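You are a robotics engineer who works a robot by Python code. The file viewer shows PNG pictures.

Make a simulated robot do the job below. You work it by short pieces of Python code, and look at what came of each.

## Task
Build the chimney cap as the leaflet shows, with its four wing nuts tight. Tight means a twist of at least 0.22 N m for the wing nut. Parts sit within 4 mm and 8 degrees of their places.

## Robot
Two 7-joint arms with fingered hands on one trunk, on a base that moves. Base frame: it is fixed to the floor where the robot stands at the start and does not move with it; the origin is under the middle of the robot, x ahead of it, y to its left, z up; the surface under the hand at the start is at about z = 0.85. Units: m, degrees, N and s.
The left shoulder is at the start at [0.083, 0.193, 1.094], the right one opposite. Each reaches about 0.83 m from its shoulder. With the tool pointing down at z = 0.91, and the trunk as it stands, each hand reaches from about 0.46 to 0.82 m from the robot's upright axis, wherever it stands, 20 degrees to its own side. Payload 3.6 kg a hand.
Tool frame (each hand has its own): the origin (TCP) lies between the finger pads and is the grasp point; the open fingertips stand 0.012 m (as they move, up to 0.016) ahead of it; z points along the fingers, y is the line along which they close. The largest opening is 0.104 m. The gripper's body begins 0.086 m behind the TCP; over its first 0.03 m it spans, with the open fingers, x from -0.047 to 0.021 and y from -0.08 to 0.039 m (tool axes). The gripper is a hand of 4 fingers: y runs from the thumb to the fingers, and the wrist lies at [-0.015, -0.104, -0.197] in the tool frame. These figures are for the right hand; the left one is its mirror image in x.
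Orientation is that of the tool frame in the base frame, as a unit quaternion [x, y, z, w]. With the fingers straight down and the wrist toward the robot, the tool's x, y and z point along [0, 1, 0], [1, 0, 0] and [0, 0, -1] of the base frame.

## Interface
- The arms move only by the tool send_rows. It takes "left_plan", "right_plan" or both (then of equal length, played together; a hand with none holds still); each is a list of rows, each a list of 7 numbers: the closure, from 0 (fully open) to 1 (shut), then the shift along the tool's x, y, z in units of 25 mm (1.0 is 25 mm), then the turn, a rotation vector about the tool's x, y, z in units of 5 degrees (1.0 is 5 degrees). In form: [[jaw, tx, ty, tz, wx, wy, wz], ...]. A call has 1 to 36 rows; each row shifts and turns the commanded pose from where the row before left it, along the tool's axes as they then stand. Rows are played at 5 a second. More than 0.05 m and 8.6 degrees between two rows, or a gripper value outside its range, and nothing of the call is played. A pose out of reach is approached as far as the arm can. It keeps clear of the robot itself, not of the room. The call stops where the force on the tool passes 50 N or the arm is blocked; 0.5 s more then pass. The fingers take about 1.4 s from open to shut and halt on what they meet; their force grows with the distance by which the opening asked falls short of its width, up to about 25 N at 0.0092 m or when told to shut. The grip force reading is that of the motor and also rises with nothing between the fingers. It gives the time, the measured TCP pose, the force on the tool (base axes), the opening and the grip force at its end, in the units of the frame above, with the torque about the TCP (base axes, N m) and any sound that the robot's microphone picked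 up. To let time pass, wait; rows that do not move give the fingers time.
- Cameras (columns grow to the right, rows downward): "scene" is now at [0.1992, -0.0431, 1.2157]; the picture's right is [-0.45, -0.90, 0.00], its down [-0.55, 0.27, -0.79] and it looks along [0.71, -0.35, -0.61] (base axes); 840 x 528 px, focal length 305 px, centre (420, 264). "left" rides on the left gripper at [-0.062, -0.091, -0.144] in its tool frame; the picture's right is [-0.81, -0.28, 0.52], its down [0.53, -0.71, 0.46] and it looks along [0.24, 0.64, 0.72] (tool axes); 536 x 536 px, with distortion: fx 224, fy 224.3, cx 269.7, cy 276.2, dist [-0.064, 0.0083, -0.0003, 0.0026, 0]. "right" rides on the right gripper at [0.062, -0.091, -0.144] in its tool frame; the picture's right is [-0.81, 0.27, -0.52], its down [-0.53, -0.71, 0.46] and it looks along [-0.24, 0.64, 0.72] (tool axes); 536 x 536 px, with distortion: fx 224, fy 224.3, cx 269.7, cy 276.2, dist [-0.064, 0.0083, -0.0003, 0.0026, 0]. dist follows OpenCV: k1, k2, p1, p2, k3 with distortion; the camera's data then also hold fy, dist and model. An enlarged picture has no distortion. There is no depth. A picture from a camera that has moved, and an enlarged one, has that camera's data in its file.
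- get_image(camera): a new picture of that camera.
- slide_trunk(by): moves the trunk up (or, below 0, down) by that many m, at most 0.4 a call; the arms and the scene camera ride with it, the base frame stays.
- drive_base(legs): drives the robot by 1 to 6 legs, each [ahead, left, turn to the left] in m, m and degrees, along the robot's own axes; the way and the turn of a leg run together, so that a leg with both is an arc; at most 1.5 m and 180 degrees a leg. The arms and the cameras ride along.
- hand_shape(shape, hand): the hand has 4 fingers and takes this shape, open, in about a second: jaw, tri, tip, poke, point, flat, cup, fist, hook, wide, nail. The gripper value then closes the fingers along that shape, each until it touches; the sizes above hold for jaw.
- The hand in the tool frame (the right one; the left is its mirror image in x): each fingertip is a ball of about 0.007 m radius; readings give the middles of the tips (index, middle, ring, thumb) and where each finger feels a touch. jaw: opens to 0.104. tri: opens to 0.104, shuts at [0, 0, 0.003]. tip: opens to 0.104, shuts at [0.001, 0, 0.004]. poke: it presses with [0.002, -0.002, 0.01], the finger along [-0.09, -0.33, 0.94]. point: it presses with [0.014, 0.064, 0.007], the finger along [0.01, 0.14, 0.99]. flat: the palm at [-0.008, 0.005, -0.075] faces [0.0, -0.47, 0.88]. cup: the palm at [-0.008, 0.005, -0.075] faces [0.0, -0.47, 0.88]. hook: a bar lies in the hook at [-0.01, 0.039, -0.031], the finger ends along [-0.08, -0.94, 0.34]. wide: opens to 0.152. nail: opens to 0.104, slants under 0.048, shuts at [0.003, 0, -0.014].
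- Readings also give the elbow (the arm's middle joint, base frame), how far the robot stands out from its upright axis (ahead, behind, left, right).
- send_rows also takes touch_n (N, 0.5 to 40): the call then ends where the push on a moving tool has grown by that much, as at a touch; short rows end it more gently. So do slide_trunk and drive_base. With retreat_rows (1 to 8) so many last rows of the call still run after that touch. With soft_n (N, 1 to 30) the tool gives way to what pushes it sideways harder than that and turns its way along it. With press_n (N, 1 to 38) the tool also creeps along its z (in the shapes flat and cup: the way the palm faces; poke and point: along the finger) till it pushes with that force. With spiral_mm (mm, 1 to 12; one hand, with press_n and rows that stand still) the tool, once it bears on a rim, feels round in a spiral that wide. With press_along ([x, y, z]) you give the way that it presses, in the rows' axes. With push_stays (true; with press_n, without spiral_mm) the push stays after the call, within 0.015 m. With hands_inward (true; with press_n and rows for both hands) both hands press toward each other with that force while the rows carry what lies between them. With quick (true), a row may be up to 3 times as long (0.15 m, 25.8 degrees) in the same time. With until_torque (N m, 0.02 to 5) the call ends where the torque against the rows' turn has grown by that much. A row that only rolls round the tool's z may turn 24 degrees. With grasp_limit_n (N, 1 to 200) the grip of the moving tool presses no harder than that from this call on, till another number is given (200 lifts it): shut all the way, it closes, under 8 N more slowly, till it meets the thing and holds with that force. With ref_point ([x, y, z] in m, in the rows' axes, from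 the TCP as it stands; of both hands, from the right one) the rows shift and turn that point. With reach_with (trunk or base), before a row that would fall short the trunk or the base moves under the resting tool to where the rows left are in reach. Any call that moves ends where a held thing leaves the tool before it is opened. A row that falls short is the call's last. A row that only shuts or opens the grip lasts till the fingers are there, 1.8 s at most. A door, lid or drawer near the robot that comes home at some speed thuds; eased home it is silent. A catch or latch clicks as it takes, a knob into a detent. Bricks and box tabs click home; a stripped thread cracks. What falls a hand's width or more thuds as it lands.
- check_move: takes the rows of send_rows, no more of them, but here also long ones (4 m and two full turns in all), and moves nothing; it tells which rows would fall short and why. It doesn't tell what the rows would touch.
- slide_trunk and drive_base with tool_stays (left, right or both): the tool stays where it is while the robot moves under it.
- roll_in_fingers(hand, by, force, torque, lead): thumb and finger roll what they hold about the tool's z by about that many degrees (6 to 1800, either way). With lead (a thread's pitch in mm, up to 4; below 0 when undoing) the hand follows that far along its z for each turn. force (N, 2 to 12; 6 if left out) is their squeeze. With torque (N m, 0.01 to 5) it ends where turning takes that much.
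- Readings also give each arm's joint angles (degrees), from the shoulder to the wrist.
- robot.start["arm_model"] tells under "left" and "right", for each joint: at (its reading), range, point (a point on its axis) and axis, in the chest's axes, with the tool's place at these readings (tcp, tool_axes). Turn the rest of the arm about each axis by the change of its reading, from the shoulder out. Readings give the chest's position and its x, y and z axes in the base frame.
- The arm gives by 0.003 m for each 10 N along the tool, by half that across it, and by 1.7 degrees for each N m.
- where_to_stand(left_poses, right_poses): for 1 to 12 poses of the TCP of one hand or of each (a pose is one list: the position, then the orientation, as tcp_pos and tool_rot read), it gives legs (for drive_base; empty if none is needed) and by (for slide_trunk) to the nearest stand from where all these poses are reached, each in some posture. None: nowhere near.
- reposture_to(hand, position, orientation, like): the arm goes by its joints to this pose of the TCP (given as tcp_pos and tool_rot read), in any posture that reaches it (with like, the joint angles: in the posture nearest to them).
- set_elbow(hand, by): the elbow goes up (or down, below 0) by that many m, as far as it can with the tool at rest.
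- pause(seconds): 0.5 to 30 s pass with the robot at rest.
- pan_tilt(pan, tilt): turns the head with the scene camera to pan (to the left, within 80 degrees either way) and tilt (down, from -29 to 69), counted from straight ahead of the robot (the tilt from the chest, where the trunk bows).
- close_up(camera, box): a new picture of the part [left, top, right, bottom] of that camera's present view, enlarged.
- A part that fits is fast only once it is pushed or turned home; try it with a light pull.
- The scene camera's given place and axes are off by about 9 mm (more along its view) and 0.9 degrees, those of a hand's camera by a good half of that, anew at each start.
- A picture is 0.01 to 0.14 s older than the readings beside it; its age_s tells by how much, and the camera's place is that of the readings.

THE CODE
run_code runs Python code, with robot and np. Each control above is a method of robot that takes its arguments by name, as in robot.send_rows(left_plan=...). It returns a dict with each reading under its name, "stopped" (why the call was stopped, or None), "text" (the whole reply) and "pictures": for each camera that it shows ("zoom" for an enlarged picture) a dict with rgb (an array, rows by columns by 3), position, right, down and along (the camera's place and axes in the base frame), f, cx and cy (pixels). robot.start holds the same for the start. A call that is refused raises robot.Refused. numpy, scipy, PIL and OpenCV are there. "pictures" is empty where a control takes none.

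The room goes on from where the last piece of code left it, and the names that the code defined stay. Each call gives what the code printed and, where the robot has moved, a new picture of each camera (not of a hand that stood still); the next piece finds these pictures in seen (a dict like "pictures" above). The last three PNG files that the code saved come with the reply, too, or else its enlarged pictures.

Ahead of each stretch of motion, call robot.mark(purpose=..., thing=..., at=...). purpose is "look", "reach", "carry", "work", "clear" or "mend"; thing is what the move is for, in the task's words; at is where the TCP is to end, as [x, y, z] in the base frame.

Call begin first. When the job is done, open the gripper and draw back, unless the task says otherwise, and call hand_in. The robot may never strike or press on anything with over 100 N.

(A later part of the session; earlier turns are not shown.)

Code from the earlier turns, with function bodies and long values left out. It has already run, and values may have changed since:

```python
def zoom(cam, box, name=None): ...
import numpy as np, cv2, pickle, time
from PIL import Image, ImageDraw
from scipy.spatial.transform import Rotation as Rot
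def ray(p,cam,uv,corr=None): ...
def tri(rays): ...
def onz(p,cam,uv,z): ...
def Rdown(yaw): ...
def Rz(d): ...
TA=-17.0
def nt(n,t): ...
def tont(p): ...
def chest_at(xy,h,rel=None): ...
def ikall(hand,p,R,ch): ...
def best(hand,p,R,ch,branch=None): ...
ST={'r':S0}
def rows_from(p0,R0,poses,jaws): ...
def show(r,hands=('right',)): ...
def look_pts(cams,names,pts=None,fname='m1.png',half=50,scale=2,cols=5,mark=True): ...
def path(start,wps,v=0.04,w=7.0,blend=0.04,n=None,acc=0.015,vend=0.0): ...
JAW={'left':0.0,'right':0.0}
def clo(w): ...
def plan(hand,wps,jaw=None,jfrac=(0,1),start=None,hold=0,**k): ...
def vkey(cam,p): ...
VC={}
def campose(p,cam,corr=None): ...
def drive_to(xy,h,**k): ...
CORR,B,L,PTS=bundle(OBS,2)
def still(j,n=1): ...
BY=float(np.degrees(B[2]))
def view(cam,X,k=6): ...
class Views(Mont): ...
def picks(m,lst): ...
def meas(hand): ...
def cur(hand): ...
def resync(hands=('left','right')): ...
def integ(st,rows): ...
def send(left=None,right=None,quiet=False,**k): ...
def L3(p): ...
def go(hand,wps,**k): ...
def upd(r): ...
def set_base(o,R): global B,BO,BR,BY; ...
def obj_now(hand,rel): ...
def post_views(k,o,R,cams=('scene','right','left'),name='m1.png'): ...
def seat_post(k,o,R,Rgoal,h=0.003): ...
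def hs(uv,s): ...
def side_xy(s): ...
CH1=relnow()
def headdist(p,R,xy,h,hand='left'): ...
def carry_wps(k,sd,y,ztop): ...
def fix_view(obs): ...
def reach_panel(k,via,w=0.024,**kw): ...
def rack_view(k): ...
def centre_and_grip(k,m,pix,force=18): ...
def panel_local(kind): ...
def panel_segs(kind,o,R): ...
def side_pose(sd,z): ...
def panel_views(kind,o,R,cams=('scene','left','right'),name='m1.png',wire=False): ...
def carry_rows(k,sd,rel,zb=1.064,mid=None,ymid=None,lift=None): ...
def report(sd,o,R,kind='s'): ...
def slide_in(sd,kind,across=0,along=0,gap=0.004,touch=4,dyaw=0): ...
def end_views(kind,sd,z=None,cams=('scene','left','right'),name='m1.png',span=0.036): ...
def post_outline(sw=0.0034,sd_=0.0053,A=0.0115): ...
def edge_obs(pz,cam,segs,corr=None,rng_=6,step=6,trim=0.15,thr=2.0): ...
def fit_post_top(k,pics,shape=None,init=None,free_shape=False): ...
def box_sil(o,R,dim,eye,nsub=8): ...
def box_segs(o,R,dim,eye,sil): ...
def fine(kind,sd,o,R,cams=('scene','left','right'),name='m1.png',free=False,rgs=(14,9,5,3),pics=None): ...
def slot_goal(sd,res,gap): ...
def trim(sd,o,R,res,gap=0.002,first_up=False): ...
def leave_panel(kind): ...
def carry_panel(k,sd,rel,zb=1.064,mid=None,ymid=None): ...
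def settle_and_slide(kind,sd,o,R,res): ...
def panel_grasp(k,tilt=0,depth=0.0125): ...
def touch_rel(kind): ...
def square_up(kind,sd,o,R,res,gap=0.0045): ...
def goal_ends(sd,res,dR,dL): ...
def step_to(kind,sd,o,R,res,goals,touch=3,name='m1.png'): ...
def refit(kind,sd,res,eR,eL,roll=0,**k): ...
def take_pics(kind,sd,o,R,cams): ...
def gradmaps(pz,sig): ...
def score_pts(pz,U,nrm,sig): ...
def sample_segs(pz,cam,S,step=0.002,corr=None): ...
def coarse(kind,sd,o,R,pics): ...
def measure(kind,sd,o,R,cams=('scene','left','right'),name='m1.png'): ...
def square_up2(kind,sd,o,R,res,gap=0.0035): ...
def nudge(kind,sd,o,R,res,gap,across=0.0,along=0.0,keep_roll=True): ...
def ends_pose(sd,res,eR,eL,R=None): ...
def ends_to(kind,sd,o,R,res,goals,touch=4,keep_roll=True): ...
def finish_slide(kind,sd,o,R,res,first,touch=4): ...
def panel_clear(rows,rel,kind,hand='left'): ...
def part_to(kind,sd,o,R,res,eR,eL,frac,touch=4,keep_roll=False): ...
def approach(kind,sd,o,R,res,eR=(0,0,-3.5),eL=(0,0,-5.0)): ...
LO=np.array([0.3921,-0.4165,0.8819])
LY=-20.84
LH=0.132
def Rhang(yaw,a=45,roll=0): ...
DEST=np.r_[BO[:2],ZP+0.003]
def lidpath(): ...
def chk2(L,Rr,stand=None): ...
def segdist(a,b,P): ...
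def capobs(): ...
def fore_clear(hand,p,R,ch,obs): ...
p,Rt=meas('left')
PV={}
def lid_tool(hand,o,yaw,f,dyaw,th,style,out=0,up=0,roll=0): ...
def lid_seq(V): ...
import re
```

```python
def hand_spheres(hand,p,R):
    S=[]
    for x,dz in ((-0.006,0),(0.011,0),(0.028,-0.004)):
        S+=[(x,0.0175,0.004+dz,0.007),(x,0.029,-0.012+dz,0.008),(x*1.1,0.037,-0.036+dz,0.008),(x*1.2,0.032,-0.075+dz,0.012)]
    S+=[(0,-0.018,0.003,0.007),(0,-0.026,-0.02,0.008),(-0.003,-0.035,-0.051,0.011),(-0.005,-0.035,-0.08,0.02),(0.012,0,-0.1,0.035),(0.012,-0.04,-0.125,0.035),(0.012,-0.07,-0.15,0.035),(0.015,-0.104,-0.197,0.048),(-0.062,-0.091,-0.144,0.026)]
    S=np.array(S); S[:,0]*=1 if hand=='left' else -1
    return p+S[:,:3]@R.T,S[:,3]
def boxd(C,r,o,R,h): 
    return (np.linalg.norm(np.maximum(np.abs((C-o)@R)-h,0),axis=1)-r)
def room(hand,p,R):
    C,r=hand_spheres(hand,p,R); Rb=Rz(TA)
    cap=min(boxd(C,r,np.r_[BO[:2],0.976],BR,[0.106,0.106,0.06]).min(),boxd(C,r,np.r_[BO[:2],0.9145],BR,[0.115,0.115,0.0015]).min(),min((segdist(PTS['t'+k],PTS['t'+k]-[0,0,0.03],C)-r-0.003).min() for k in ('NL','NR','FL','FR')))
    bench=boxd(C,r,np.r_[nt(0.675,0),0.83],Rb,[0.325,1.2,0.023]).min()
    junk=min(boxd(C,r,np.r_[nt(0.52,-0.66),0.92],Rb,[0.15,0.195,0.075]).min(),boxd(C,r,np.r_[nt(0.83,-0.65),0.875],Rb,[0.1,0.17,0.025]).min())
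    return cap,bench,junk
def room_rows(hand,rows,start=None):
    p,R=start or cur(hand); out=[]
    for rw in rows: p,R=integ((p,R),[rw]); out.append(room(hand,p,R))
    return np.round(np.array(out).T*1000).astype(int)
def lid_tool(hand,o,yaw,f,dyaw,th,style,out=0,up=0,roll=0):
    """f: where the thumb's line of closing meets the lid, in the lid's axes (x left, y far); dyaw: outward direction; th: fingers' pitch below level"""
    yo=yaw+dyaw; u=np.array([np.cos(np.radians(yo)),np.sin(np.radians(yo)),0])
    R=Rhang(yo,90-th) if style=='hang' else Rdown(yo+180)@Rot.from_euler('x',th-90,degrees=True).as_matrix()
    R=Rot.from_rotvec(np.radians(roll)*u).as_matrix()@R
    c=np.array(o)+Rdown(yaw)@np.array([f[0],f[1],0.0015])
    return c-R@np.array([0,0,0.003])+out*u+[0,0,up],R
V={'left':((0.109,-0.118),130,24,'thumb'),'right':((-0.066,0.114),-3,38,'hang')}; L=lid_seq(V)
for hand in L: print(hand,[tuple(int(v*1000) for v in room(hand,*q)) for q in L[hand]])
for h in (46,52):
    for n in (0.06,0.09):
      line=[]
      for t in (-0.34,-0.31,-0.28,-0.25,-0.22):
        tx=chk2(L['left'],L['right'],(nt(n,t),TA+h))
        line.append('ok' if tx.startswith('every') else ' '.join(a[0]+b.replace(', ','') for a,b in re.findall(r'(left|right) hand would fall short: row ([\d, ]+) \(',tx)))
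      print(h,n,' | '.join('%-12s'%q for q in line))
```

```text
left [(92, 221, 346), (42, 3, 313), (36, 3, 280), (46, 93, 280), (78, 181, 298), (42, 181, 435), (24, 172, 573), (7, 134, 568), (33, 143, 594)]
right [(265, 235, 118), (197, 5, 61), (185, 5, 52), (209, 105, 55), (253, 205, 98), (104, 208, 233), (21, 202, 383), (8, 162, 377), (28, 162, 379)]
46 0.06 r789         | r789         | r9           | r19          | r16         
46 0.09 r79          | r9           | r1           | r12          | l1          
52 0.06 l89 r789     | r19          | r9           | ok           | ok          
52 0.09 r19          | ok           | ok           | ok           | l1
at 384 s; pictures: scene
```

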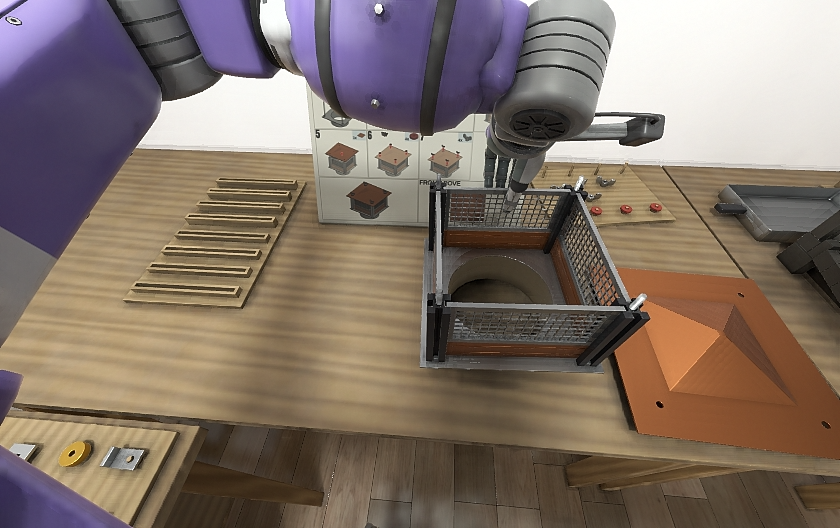

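```python
for st in ((0.10,-0.28,52),(0.10,-0.28,58),(0.12,-0.3,54)):
    ch=chest_at(nt(*st[:2]),TA+st[2],CH1); print(st,chk2(L['left'],L['right'],(nt(*st[:2]),TA+st[2])).split('fingertips')[0][:300])
    for hand in ('left','right'):
        for i in (1,2,4,7,8):
            r_=ikall(hand,*L[hand][i],ch)
            if r_ is None: print(hand,i,None); continue
            Q,m_,el=r_; m_=np.where(Q[:,5]<0,m_,-99) if hand=='right' else m_
            j=np.argmax(m_); ok=m_>5
            print('  ',hand,i,round(m_[j]),np.round(Q[j]),'elbow nt',np.round(tont(el[j]),2),'z %.2f'%el[j][2],'range %.2f..%.2f'%(el[ok][:,2].min(),el[ok][:,2].max()) if ok.any() else '')
```

```text
(0.1, -0.28, 52) every row is in reach
left 
   left 1 49 [ 45.  27. -59.  95. -39.  56.  72.] elbow nt [-0.04  0.05] z 0.93 range 0.88..1.10
   left 2 50 [ 65.  27. -89.  94.  -7.  44.  48.] elbow nt [0.01 0.1 ] z 0.97 range 0.88..1.09
   left 4 20 [ 35.  -2. -27. 124.  94. -72. -49.] elbow nt [ 0.05 -0.07] z 0.89 range 0.89..1.28
   left 7 44 [ 91.  33. -79.  66.   0.  71.  74.] elbow nt [0.03 0.18] z 1.09 range 0.97..1.20
   left 8 38 [ 91.  34. -77.  62.  -1.  77.  75.] elbow nt [0.02 0.18] z 1.09 range 0.98..1.20
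   right 1 46 [ 46. 101. -54.  92. 114. -67.  45.] elbow nt [ 0.54 -0.54] z 1.24 range 1.06..1.32
   right 2 41 [ 54. 105. -64. 103. 111. -63.  51.] elbow nt [ 0.53 -0.55] z 1.25 range 1.06..1.34
   right 4 26 [ 144.    6.   95.  104. -127.  -87.  -45.] elbow nt [ 0.51 -0.17] z 1.34 range 1.22..1.42
   right 7 24 [ 136.   49. -118.   64.  121.  -91.   64.] elbow nt [ 0.6  -0.31] z 1.26 range 1.19..1.34
   right 8 21 [ 134.    3.  123.   49. -124.  -94.   10.] elbow nt [ 0.51 -0.14] z 1.28 range 1.20..1.30
(0.1, -0.28, 58) every row is in reach
left 
   left 1 49 [ 66.  26. -88.  91. -11.  51.  53.] elbow nt [-0.02  0.1 ] z 0.98 range 0.89..1.09
   left 2 44 [ 67.  21. -91.  90.  -9.  46.  51.] elbow nt [0.   0.09] z 0.97 range 0.89..1.10
   left 4 25 [ 43.   3. -39. 119. 101. -62. -52.] elbow nt [ 0.03 -0.03] z 0.90 range 0.90..1.29
   left 7 37 [ 83.  19. -59.  57. -22.  77.  85.] elbow nt [0.04 0.14] z 1.05 range 0.99..1.19
   left 8 33 [ 89.  23. -69.  53. -11.  81.  80.] elbow nt [0.03 0.16] z 1.07 range 1.00..1.18
   right 1 40 [ 87. 107. -92.  93. 109. -71.  44.] elbow nt [ 0.53 -0.54] z 1.23 range 1.06..1.32
   right 2 36 [ 78. 111. -88. 104. 110. -64.  49.] elbow nt [ 0.52 -0.54] z 1.25 range 1.05..1.34
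   right 4 27 [ 143.   13.   89.  105. -126.  -88.  -49.] elbow nt [ 0.52 -0.16] z 1.33 range 1.23..1.42
   right 7 25 [-36. 122.  52.  70. 122. -89.  65.] elbow nt [ 0.6  -0.32] z 1.27 range 1.18..1.35
   right 8 25 [ 138.    8.  122.   57. -127.  -90.    6.] elbow nt [ 0.51 -0.12] z 1.30 range 1.19..1.33
(0.12, -0.3, 54) every row is in reach
left 
   left 1 50 [ 43.  27. -54.  94. -41.  62.  75.] elbow nt [-0.04  0.02] z 0.93 range 0.88..1.10
   left 2 50 [ 53.  27. -72.  94. -28.  51.  64.] elbow nt [-0.01  0.05] z 0.94 range 0.88..1.10
   left 4 20 [ 35.  -0. -25. 124.  98. -74. -49.] elbow nt [ 0.06 -0.08] z 0.89 range 0.89..1.28
   left 7 38 [ 92.  31. -80.  61.   0.  77.  74.] elbow nt [0.04 0.16] z 1.09 range 0.99..1.19
   left 8 33 [ 92.  32. -78.  57.  -1.  82.  76.] elbow nt [0.04 0.16] z 1.09 range 1.00..1.19
   right 1 45 [ 72. 102. -76.  98. 108. -69.  51.] elbow nt [ 0.55 -0.56] z 1.23 range 1.05..1.33
   right 2 36 [ 37. 111. -55. 108. 118. -53.  51.] elbow nt [ 0.56 -0.54] z 1.29 range 1.05..1.35
   right 4 26 [ 143.    3.   93.  110. -126.  -87.  -47.] elbow nt [ 0.51 -0.17] z 1.34 range 1.23..1.43
   right 7 25 [ 136.   51. -117.   69.  120.  -90.   69.] elbow nt [ 0.62 -0.33] z 1.26 range 1.18..1.34
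   right 8 23 [ 135.   47. -121.   56.  123.  -92.   60.] elbow nt [ 0.62 -0.3 ] z 1.26 range 1.19..1.32
at 384 s; pictures: scene
```

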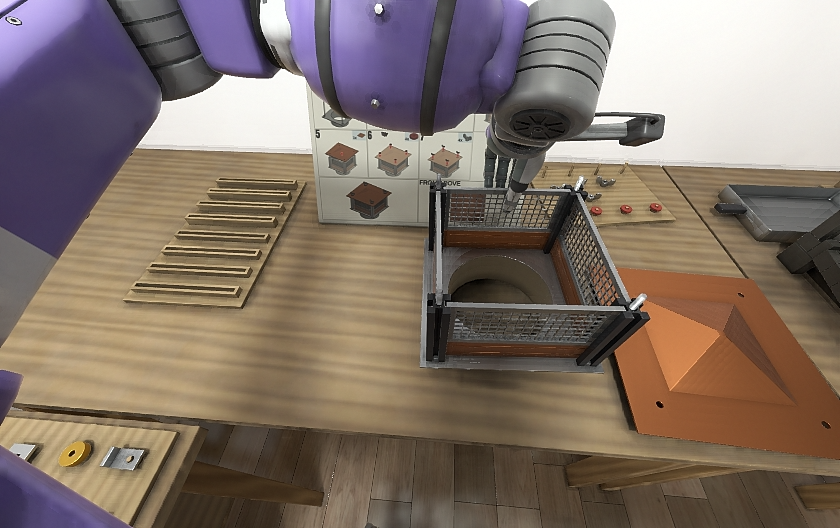

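```python
p,Rt=cur('left')
go('left',[(np.r_[p[:2],1.085],Rt),(np.r_[p[:2]+[-0.035,0.03],1.135],Rdown(-40))],blend=0.03,acc=0.012)
robot.mark(purpose='reach',thing='lid',at=L3(L['left'][2][0]))
r=drive_to(nt(0.10,-0.28),TA+54); resync(); show(r,('left','right')); print(tont(r['robot x, y, heading']))
r=upd(robot.pan_tilt(pan=-45,tilt=45))
```

```text
stopped: None clock 386.1 base [0.1387, 0.0922, -33.6] chest [0.1779, 0.0669, 1.2076]
left p [0.5774, -0.1498, 1.1359] yaw -39.7 z [-0.002 -0.005 -1.   ] F [0.0, 1.2, 0.4] T [-0.02, -0.01, -0.03] w 0.021 grip 0.0 q [136.5, 34.6, -89.4, 113.2, 75.4, -83.7, 74.2]
stopped: None clock 390.2 base [0.0186, -0.2878, 36.1] chest [0.0494, -0.2625, 1.2088]
left p [0.39, 0.0409, 1.1373] yaw 30.3 z [ 0.007 -0.004 -1.   ] F [0.2, -0.4, 0.3] T [-0.01, -0.01, -0.01] w 0.021 grip 0.0 q [136.5, 34.6, -89.3, 113.2, 75.5, -83.7, 74.2]
right p [0.5758, -0.3157, 1.1405] yaw 64.5 z [ 0.004 -0.001 -1.   ] F [-0.2, 0.4, 0.1] T [0.01, -0.01, 0.0] w 0.0434 grip 0.1 q [105.3, 86.4, -53.1, 110.3, 100.7, -78.4, -2.4]
[ 0.1019 -0.2698]
at 392 s; pictures: scene, right, left
```

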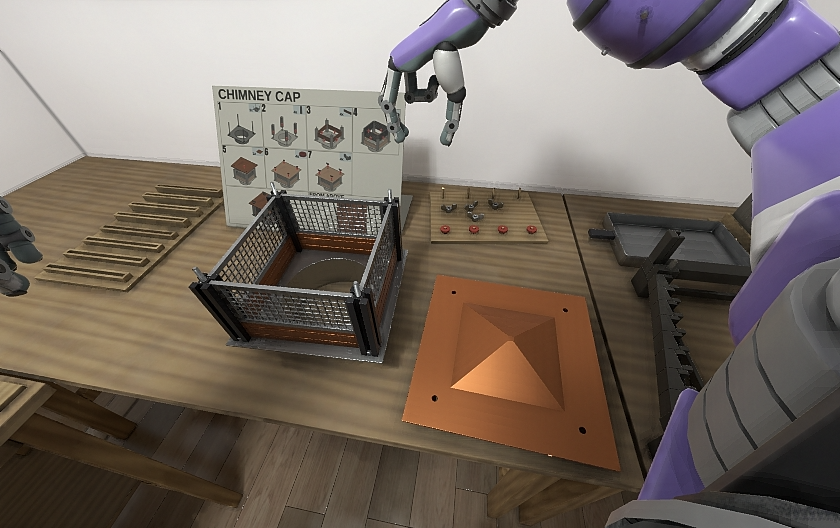

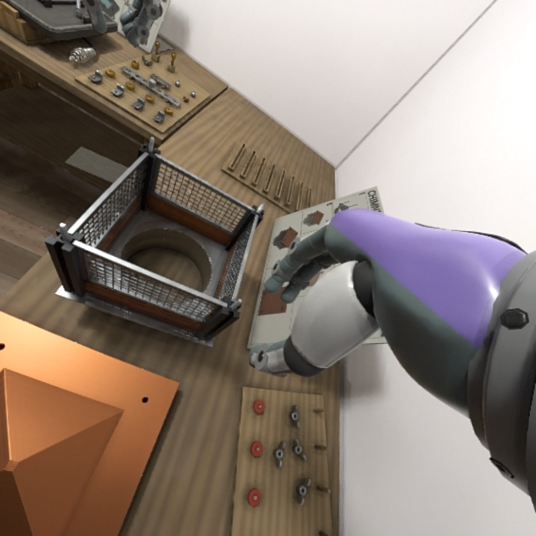

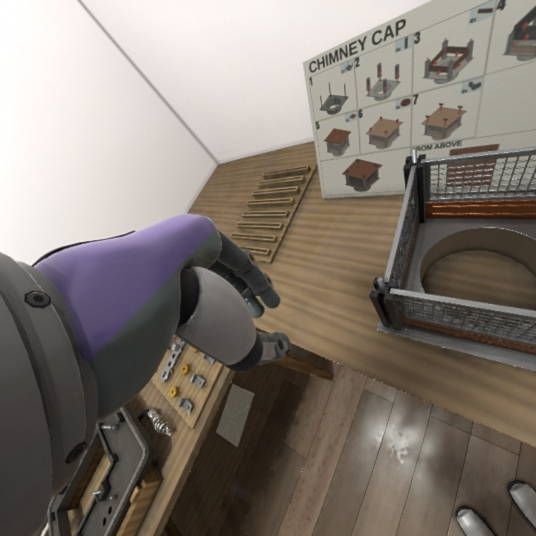

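```python
m=look_pts(('scene','right','left'),('tNL','tNR','tFL','tFR','hNL','hNR','hFL','hFR','lNL','lNR','lFL','lFR'),fname='m1.png',half=45,scale=2,cols=6)
```

```text
at 392 s; pictures: m1.png
```

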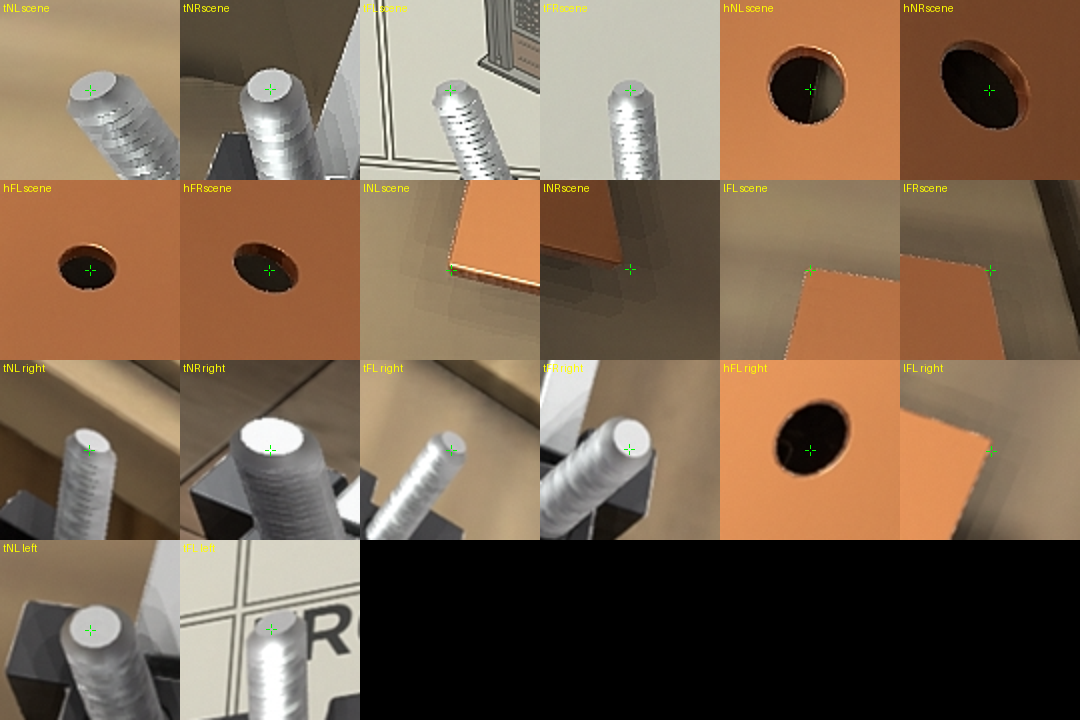

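```python
ob=picks(m,[('tNL',(92,86)),('tNR',(269,85)),('tFL',(452,88)),('tFR',(631,88)),('hNL',(807,85)),('hNR',(984,85)),('hFL',(87,267)),('hFR',(266,268))])
fix_view(ob); CORR0={k:v.copy() for k,v in CORR.items()}
CORR['scene']=CORR['scene']+VC.pop(vkey('scene',ob[0][2]))
def P3(n,t,z): return np.r_[nt(n,t),z]
def Rin(yaw,th): return Rdown(yaw)@Rot.from_euler('x',th-90,degrees=True).as_matrix()
LOm=LO+[0,0,0.0005]
gl=lid_tool('left',LOm,LY,*V['left']); gr=lid_tool('right',LOm,LY,*V['right'])
wl=[(P3(0.325,0.04,1.04),Rin(-25,58)),lid_tool('left',LOm,LY,*V['left'],out=0.075,up=0.05),lid_tool('left',LOm,LY,*V['left'],out=0.04,up=0.003)]
wr=[(P3(0.66,-0.31,1.06),Rhang(5,28)),lid_tool('right',LOm,LY,*V['right'],out=0.036,up=0.05),lid_tool('right',LOm,LY,*V['right'],out=0.032,up=0.003)]
JAW['right']=0.0
N=max(len(path(cur('left'),wl,blend=0.05,acc=0.01)),len(path(cur('right'),wr,blend=0.05,acc=0.01)))
rl=plan('left',wl,jaw=clo(0.019),blend=0.05,acc=0.01,n=N,hold=1); rr=plan('right',wr,jaw=clo(0.022),jfrac=(0,0.6),blend=0.05,acc=0.01,n=N,hold=1)
JAW['right']=0.57
print(N,robot.check_move(left_plan=rl,right_plan=rr)['text'][:700])
print(room_rows('left',rl)); print(room_rows('right',rr))
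```

```text
scene view off by [ 0.2  0.3 -0.5] [-0.01 -0.   -0.03] res 0.9
23 every row is in reach
left fingertips at the last pose, as now bent (base frame): [[0.305, -0.245, 0.898], [0.321, -0.239, 0.898], [0.336, -0.231, 0.901], [0.305, -0.228, 0.865]]
right fingertips at the last pose, as now bent (base frame): [[0.524, -0.53, 0.861], [0.518, -0.545, 0.86], [0.533, -0.571, 0.926], [0.487, -0.523, 0.909]]
[[106 102  96  89  83  81  82  83  84  85  86  84  81  78  75  73  71  69  67  56  45  41  41  41]
 [272 268 260 250 239 228 217 206 195 185 174 161 147 133 119 105  91  77  64  45  25  13   7   7]
 [556 549 539 527 516 507 501 497 495 494 495 478 459 440 422 404 387 370 353 337 324 317 313 313]]
[[ 76  76  77  81  88  95 105 118 131 145 160 175 189 201 201 196 195 196 199 199 197 195 195 195]
 [275 272 268 261 253 245 237 229 221 213 205 197 185 169 149 128 107  86  66  45  27  14   9   9]
 [335 329 319 306 289 273 256 240 224 204 184 163 144 126 111  99  90  80  68  62  60  58  58  58]]
at 392 s; pictures: scene
```

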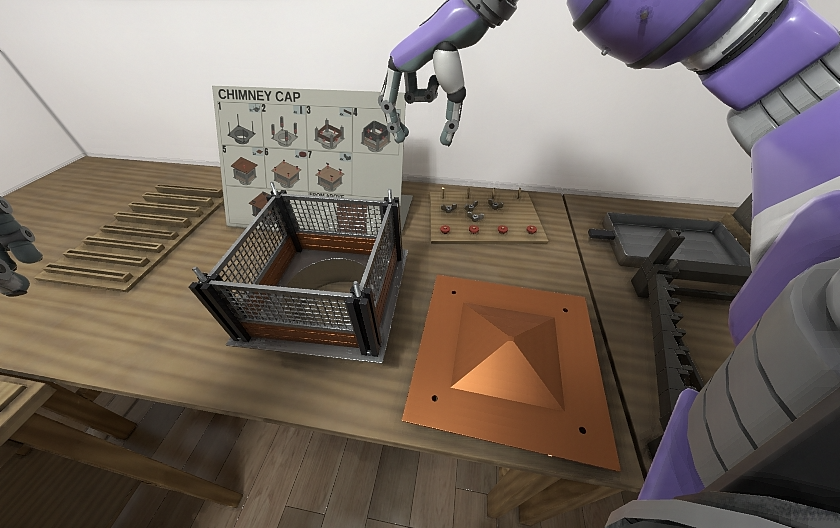

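```python
NUTV={}
for k in ('n1','n2','n3','n4'):
    NUTV[k]=[(cam,view(cam,PTS[k+'top'])) for cam in ('scene','right')]
robot.mark(purpose='reach',thing='lid',at=L3(gr[0]))
r=upd(robot.hand_shape(shape='jaw',hand='right')); JAW['right']=0.0
r=send(left=rl,right=rr); print(r['left_elbow'],r['right_elbow'],tont(r['left_elbow']),tont(r['right_elbow']))
print('aim',wl[-1][0],wr[-1][0])
def tips(hand):
    p,Rt=meas(hand); return np.array([p+Rt@np.array(t) for t in ST['r'][hand+'_fingertips']])
def lid_segs(o,R,th=0.002):
    c=[o+R@np.array([a*LH,b*LH,0]) for a,b in ((1,-1),(-1,-1),(-1,1),(1,1))]
    return [(c[i],c[(i+1)%4]) for i in range(4)]
def grip_views(o,R,name='m1.png'):
    m=Views(165,1,3)
    for hand in ('left','right'):
        c=meas(hand)[0]
        for cam,k in (('scene',4),('left',3),('right',3)):
            try: m.addv(hand,cam,view(cam,c,k),c,segs=lid_segs(o,R),pts=list(tips(hand)))
            except Exception as e: print(e)
    m.save(name); return m
m=grip_views(LO,Rdown(LY)); print(tips('left'),tips('right'))
```

```text
stopped: None clock 397.9 base [0.0187, -0.2881, 36.1] chest [0.0497, -0.2628, 1.2099]
left p [0.3068, -0.2338, 0.8818] yaw -70.5 z [ 0.298 -0.863 -0.407] F [-0.8, 0.1, -0.3] T [0.04, 0.03, -0.03] w 0.0193 grip 0.1 q [75.1, 29.1, -103.2, 93.2, 10.1, 48.3, 35.3]
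right p [0.5064, -0.532, 0.8862] yaw -23.6 z [-0.722  0.316 -0.615] F [-0.7, -0.3, 0.5] T [0.0, 0.0, 0.03] w 0.0217 grip 0.1 q [83.3, 100.8, -85.9, 92.6, 107.4, -72.5, 46.1]
[0.0473, 0.1338, 1.0156] [0.3433, -0.6742, 1.2211] [0.0061 0.1418] [ 0.5254 -0.5444]
aim [ 0.3066 -0.2323  0.8851] [ 0.5066 -0.5326  0.8857]
[[ 0.3045 -0.2457  0.8964]
 [ 0.3208 -0.2399  0.8964]
 [ 0.3355 -0.2313  0.8971]
 [ 0.3052 -0.2298  0.8633]] [[ 0.5163 -0.529   0.8693]
 [ 0.5089 -0.5455  0.8694]
 [ 0.5061 -0.5608  0.872 ]
 [ 0.4934 -0.5263  0.8987]]
at 398 s; pictures: scene, right, left, m1.png
```

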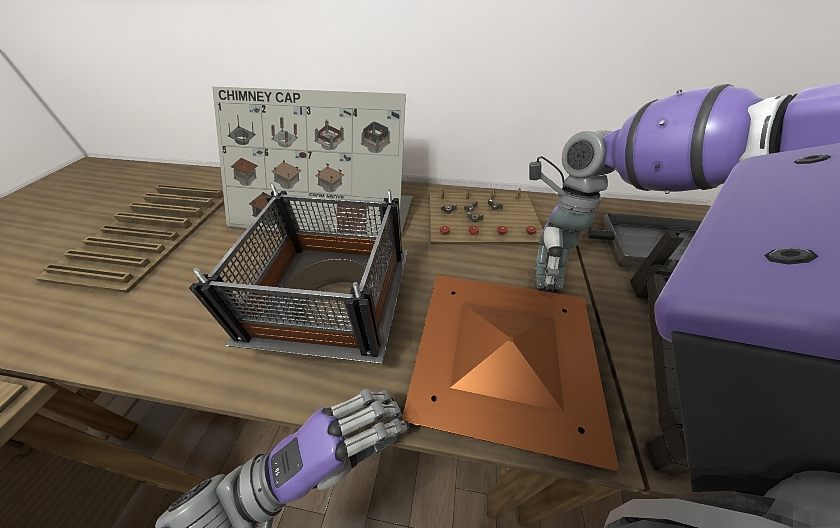

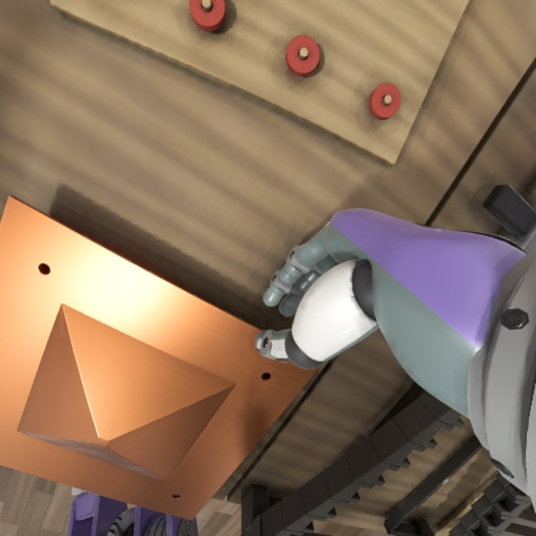

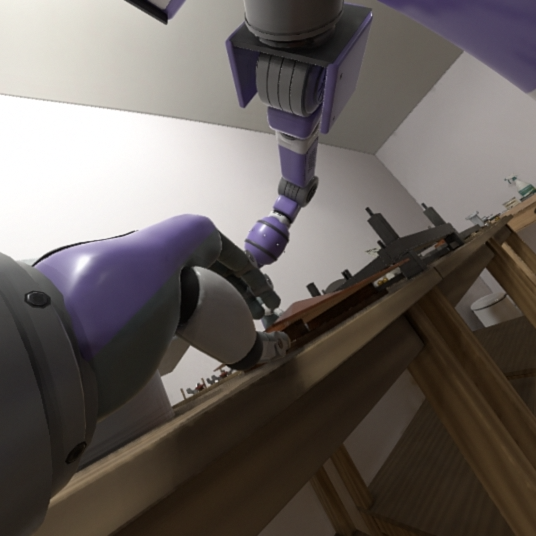

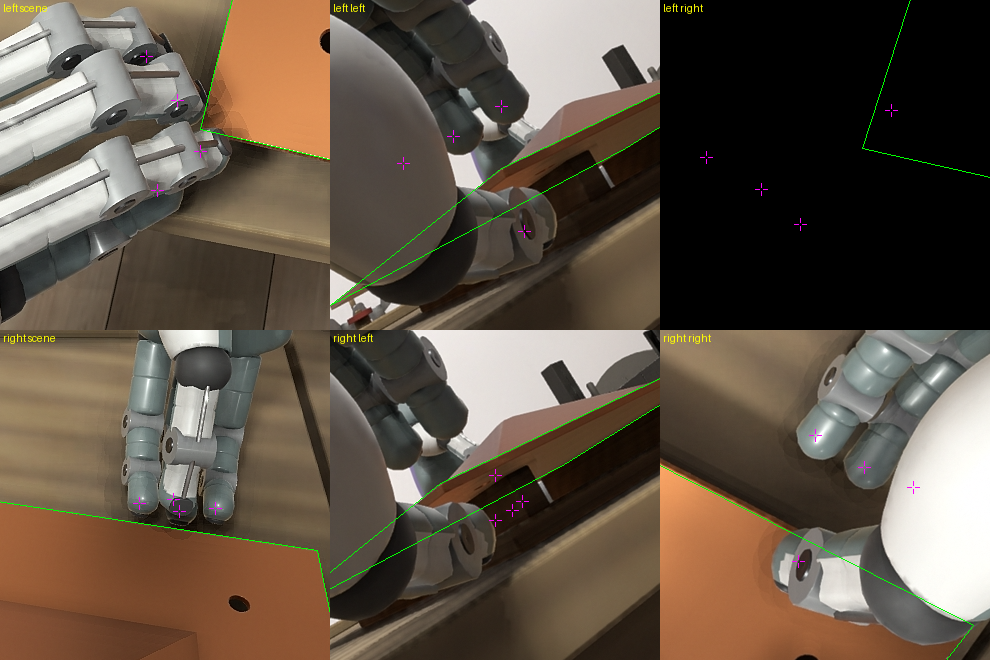

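```python
z=zoom('left',[255,235,405,385]); Image.fromarray((255*(z['rgb']/255.)**0.6).astype(np.uint8)).resize((1000,1000),Image.LANCZOS).save('m1.png')
```

```text
at 398 s; pictures: m1.png
```

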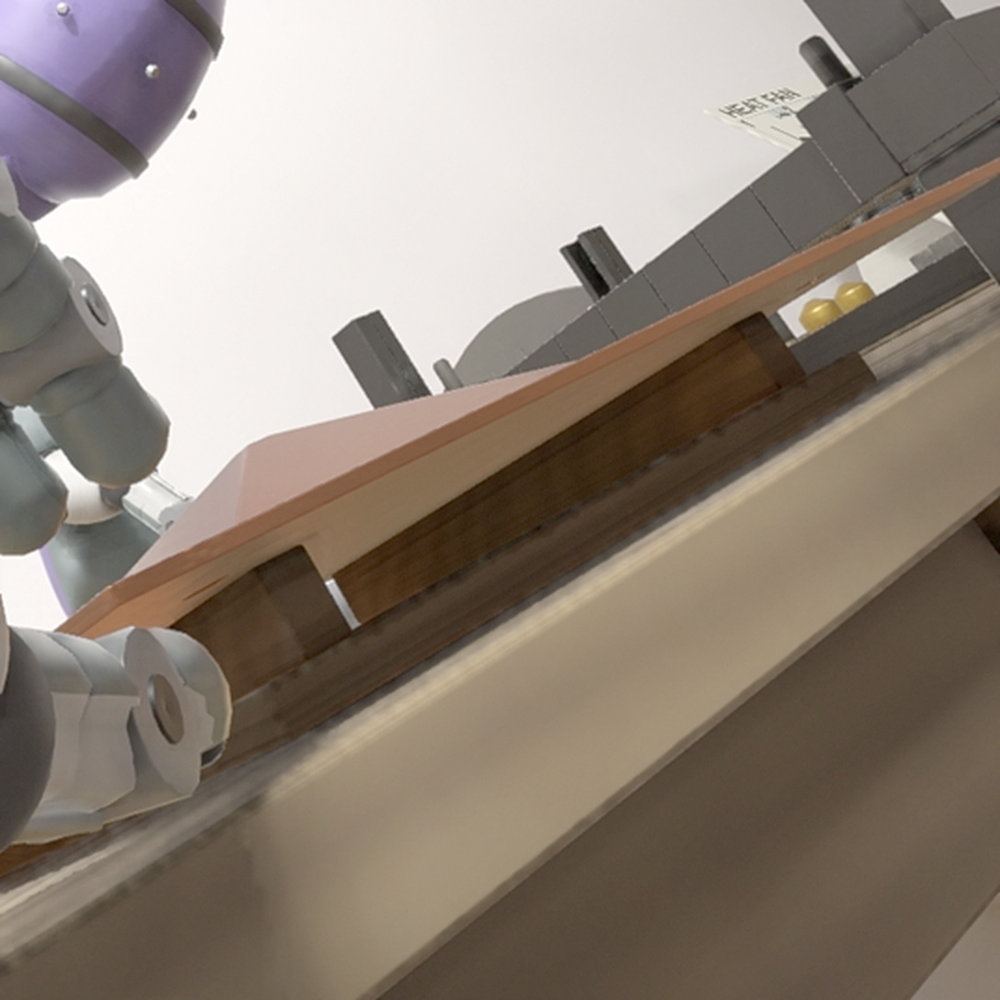

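```python
LR=Rdown(LY); s=536/1000
for nm,uv in (('Lbatten NL',(260,567)),('Lbatten NR',(302,546)),('Rbatten NL',(735,325)),('Rbatten NR',(762,313)),('Rbatten FL',(335,580))):
    print(nm,np.round(LR.T@(onz(z,'left',np.array(uv)*s,0.880)-LO),3))
eye=campose(z,'left')[0]; print('eye',np.round(LR.T@(eye-LO),3))
for nm,uv in (('board NR top',(860,353)),('board NR bot',(876,380)),('board NL top',(262,682)),('board NL bot',(288,735)),('Rbatten NR top',(762,313)),('Lbatten NL top',(260,567))):
    o_,d=ray(z,'left',np.array(uv)*s); a=LR.T@(o_-LO); b=LR.T@d
    print(nm,[np.round(a+b*(y-a[1])/b[1],3).tolist() for y in (-0.08,-0.095,-0.11)])
```

```text
Lbatten NL [ 0.062 -0.065  0.002]
Lbatten NR [ 0.05  -0.065  0.002]
Rbatten NL [-0.102 -0.068  0.002]
Rbatten NR [-0.122 -0.062  0.002]
Rbatten FL [-0.147  0.189  0.002]
eye [ 0.227 -0.299  0.019]
board NR top [[-0.12, -0.08, 0.023], [-0.096, -0.095, 0.022], [-0.073, -0.11, 0.022]]
board NR bot [[-0.119, -0.08, 0.03], [-0.095, -0.095, 0.029], [-0.072, -0.11, 0.029]]
board NL top [[0.084, -0.08, 0.02], [0.094, -0.095, 0.02], [0.104, -0.11, 0.02]]
board NL bot [[0.085, -0.08, 0.03], [0.094, -0.095, 0.029], [0.104, -0.11, 0.029]]
Rbatten NR top [[-0.096, -0.08, 0.003], [-0.074, -0.095, 0.004], [-0.052, -0.11, 0.005]]
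Lbatten NL top [[0.073, -0.08, 0.003], [0.083, -0.095, 0.004], [0.094, -0.11, 0.005]]
at 398 s; pictures: none, as the robot has not moved
```

```python
resync()
gl=lid_tool('left',LOm,LY,*V['left']); gr=lid_tool('right',LOm,LY,*V['right'],up=-0.0005); mr=lid_tool('right',LOm,LY,*V['right'],out=0.022,up=-0.0015)
rl=plan('left',[gl],acc=0.006,n=6,hold=1); rr=plan('right',[mr,gr],acc=0.006,blend=0.004,n=6,hold=1)
r=send(left=rl,right=rr,touch_n=3)
m=grip_views(LO,Rdown(LY)); print(np.round((tips('left')-LO)@LR,4),np.round((tips('right')-LO)@LR,4))
```

```text
stopped: None clock 400.0 base [0.0187, -0.2881, 36.1] chest [0.0502, -0.2628, 1.2072]
left p [0.3195, -0.2692, 0.8825] yaw -70.4 z [ 0.296 -0.863 -0.41 ] F [-0.1, 0.2, 0.1] T [-0.02, 0.01, 0.0] w 0.0193 grip 0.0 q [74.1, 24.4, -102.1, 92.9, 10.3, 43.7, 34.8]
right p [0.4777, -0.519, 0.8832] yaw -23.8 z [-0.72   0.318 -0.616] F [-0.1, -0.2, -0.1] T [0.02, -0.02, -0.03] w 0.0217 grip 0.1 q [84.3, 104.5, -88.2, 101.2, 105.6, -69.6, 50.7]
[[ 0.0998 -0.1181 -0.0152]
 [ 0.1111 -0.1049 -0.0152]
 [ 0.1243 -0.0942 -0.0158]
 [ 0.115  -0.1233  0.0178]] [[-0.059   0.1246  0.0155]
 [-0.0771  0.1236  0.0155]
 [-0.0924  0.1263  0.0129]
 [-0.0646  0.1023 -0.0138]]
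at 400 s; pictures: scene, right, left, m1.png
```

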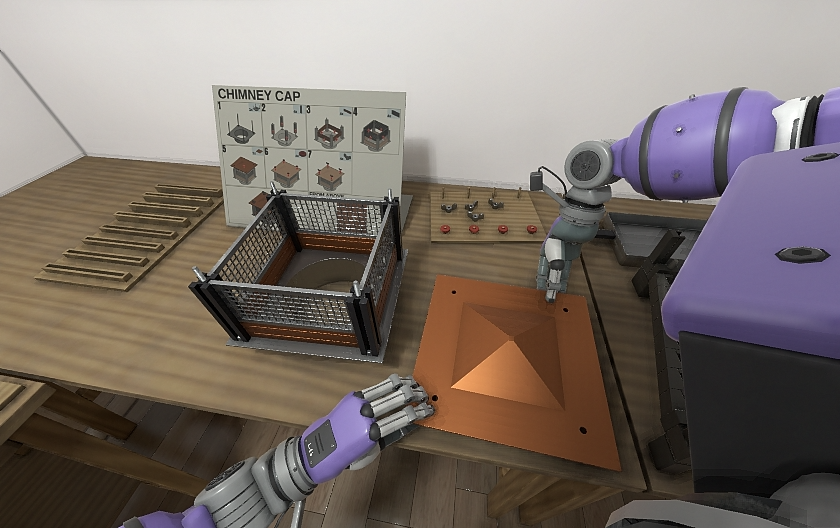

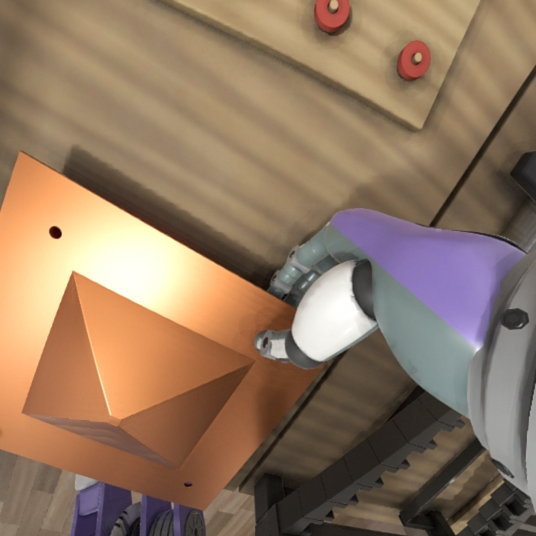

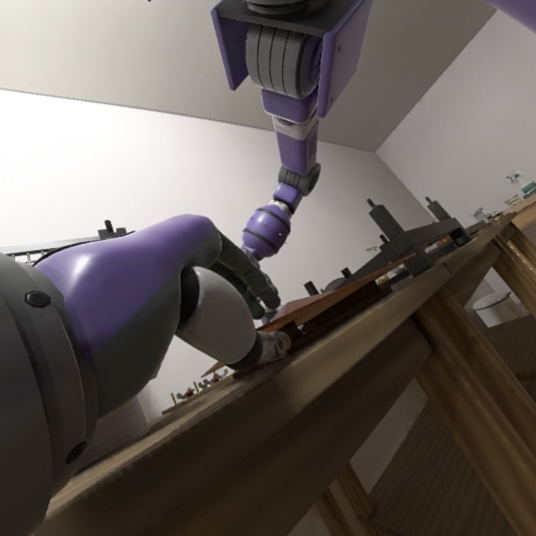

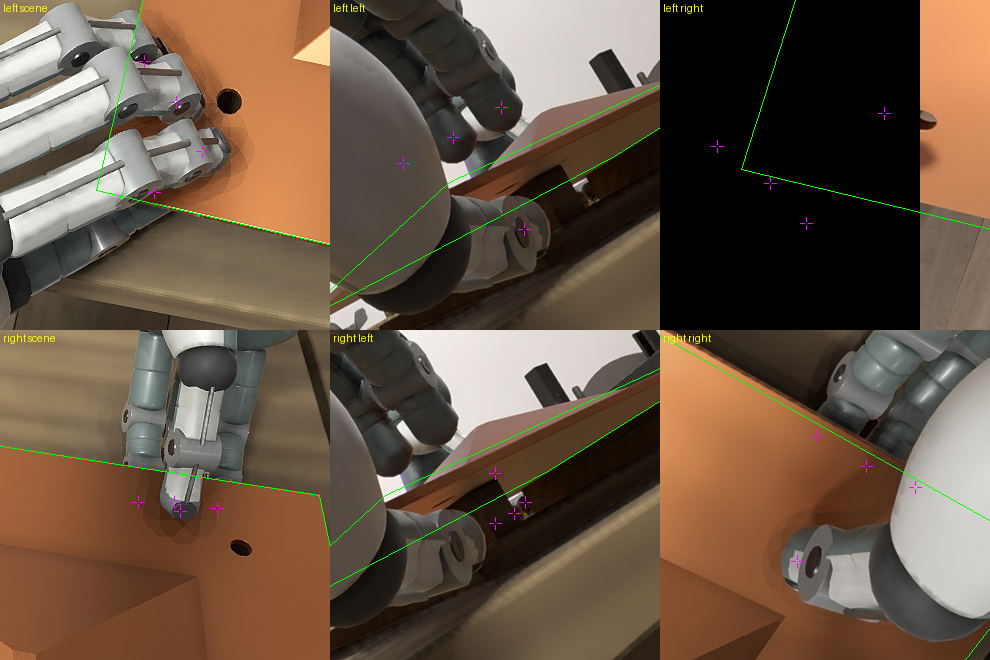

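```python
r=send(left=still(0.87)+still(0.93)+still(1.0,2),right=still(0.85)+still(0.91)+still(1.0,2),grasp_limit_n=10)
print(np.round((tips('left')-LO)@LR,4),np.round((tips('right')-LO)@LR,4))
m=grip_views(LO,Rdown(LY))
```

```text
stopped: None clock 402.3 base [0.0187, -0.288, 36.1] chest [0.0504, -0.2627, 1.2072]
left p [0.3188, -0.2678, 0.8825] yaw -70.5 z [ 0.298 -0.863 -0.407] F [-0.7, 0.7, -0.3] T [-0.05, -0.02, 0.0] w 0.0079 grip 10.3 q [74.0, 24.5, -102.1, 92.9, 10.3, 43.8, 34.8]
right p [0.478, -0.519, 0.8827] yaw -23.4 z [-0.722  0.32  -0.614] F [0.5, -1.0, 0.5] T [0.06, 0.03, 0.02] w 0.0119 grip 10.2 q [84.3, 104.4, -88.3, 101.1, 105.8, -69.6, 50.5]
   left_mean force : [-0.02, 0.36, -0.37]
   left_touch : [[-0.0054, 0.0038, 0.0049], [0.0113, 0.0025, 0.0047], [0.0272, 0.0018, 0.0014], [-0.001, -0.0028, -0.0023]]
   right_mean force : [0.15, -0.07, -0.06]
   right_touch : [[0.0067, 0.0092, -0.0034], [-0.0114, 0.0064, 0.0002], [-0.028, 0.0091, -0.002], [0.0012, -0.0007, 0.0046]]
[[ 0.1052 -0.1225 -0.007 ]
 [ 0.1151 -0.1085 -0.0069]
 [ 0.128  -0.0996 -0.0068]
 [ 0.1137 -0.1232  0.007 ]] [[-0.0594  0.1215  0.0094]
 [-0.0762  0.121   0.0106]
 [-0.0925  0.1236  0.0102]
 [-0.0641  0.1144 -0.0047]]
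at 402 s; pictures: scene, right, left, m1.png
```

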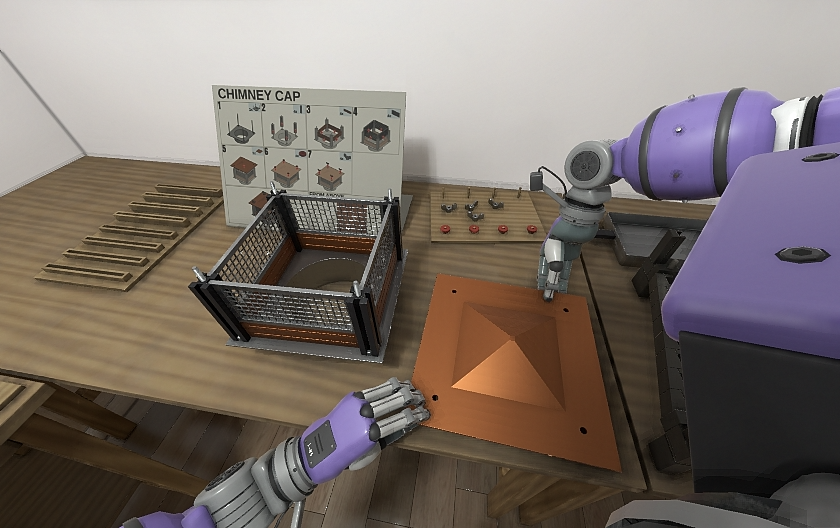

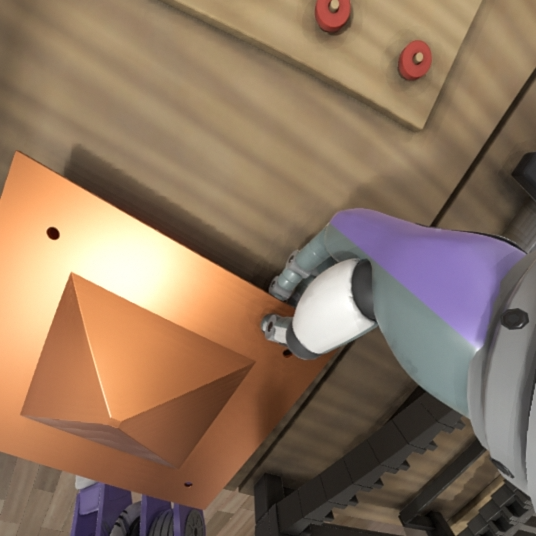

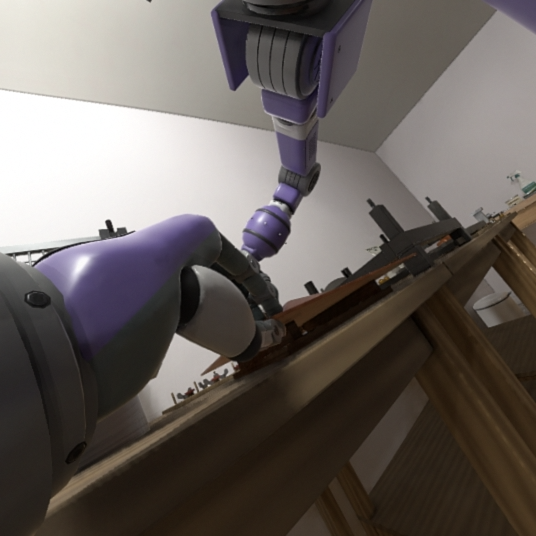

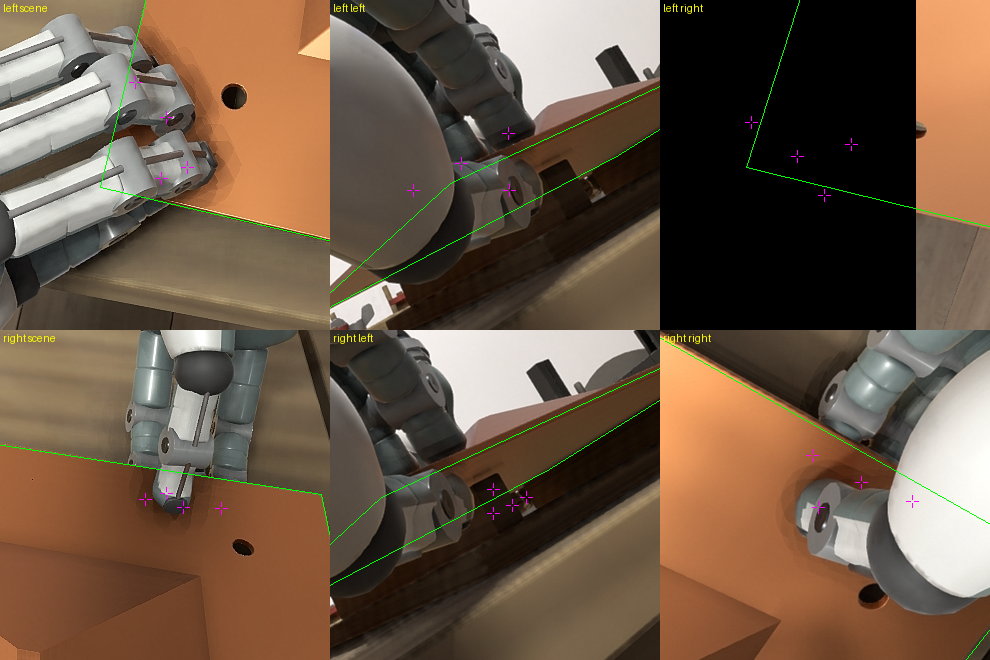

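```python
LID=[LO.copy(),LR.copy()]
def lid_rows(wps,o=None,R=None,hold=0,**k):
    o=LID[0] if o is None else o; R=LID[1] if R is None else R
    ps=path((o,R),wps,**k); out={}
    for hand in ('left','right'):
        p,Rt=cur(hand); T=[(a+b@R.T@(p-o),b@R.T@Rt) for a,b in ps]
        out[hand]=rows_from(p,Rt,T,[JAW[hand]]*len(T))+still(JAW[hand],hold)
    return out
robot.mark(purpose='carry',thing='lid',at=L3(lid_tool('right',DEST,BY,*V['right'])[0]))
rw=lid_rows([(LO+[0,0,0.02],LR)],v=0.008,acc=0.004,hold=2)
r=send(**rw); LID[0]=LO+[0,0,0.02]
LL={'hNL':(0.0951,-0.0951,0),'hNR':(-0.0951,-0.0951,0),'hFL':(0.0951,0.0951,0),'hFR':(-0.0951,0.0951,0),'lNL':(LH,-LH,0),'lNR':(-LH,-LH,0),'lFL':(LH,LH,0),'lFR':(-LH,LH,0)}
def lid_pts(o,R): return {k:o+R@np.array(v) for k,v in LL.items()}
m=look_pts(('scene','right'),list(LL),pts=lid_pts(*LID),fname='m1.png',half=75,scale=1,cols=8)
```

```text
stopped: None clock 404.1 base [0.0187, -0.2881, 36.1] chest [0.0505, -0.2629, 1.2072]
left p [0.3197, -0.2673, 0.904] yaw -71.1 z [ 0.3   -0.862 -0.409] F [-1.3, 1.7, -3.7] T [-0.01, -0.1, -0.02] w 0.0075 grip 9.4 q [75.8, 25.9, -101.3, 97.2, 10.7, 41.0, 35.9]
right p [0.4785, -0.5195, 0.903] yaw -23.4 z [-0.723  0.319 -0.613] F [0.6, -1.1, -3.0] T [0.09, 0.04, -0.02] w 0.0097 grip 10.1 q [84.9, 106.3, -85.5, 102.5, 106.4, -72.8, 50.9]
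   left_mean force : [-0.96, 1.48, -3.02]
   left_touch : [[-0.0067, 0.0018, 0.0039], [0.0108, 0.0035, 0.0053], [0.0279, 0.0024, 0.0019], [-0.0012, -0.0036, -0.0019]]
   right_mean force : [1.2, -1.32, -3.51]
   right_touch : [[0.0058, 0.0073, -0.0029], [-0.0113, 0.0049, 0.0009], [-0.0274, 0.0105, -0.0015], [0.0005, -0.0006, 0.0037]]
at 404 s; pictures: scene, right, left, m1.png
```

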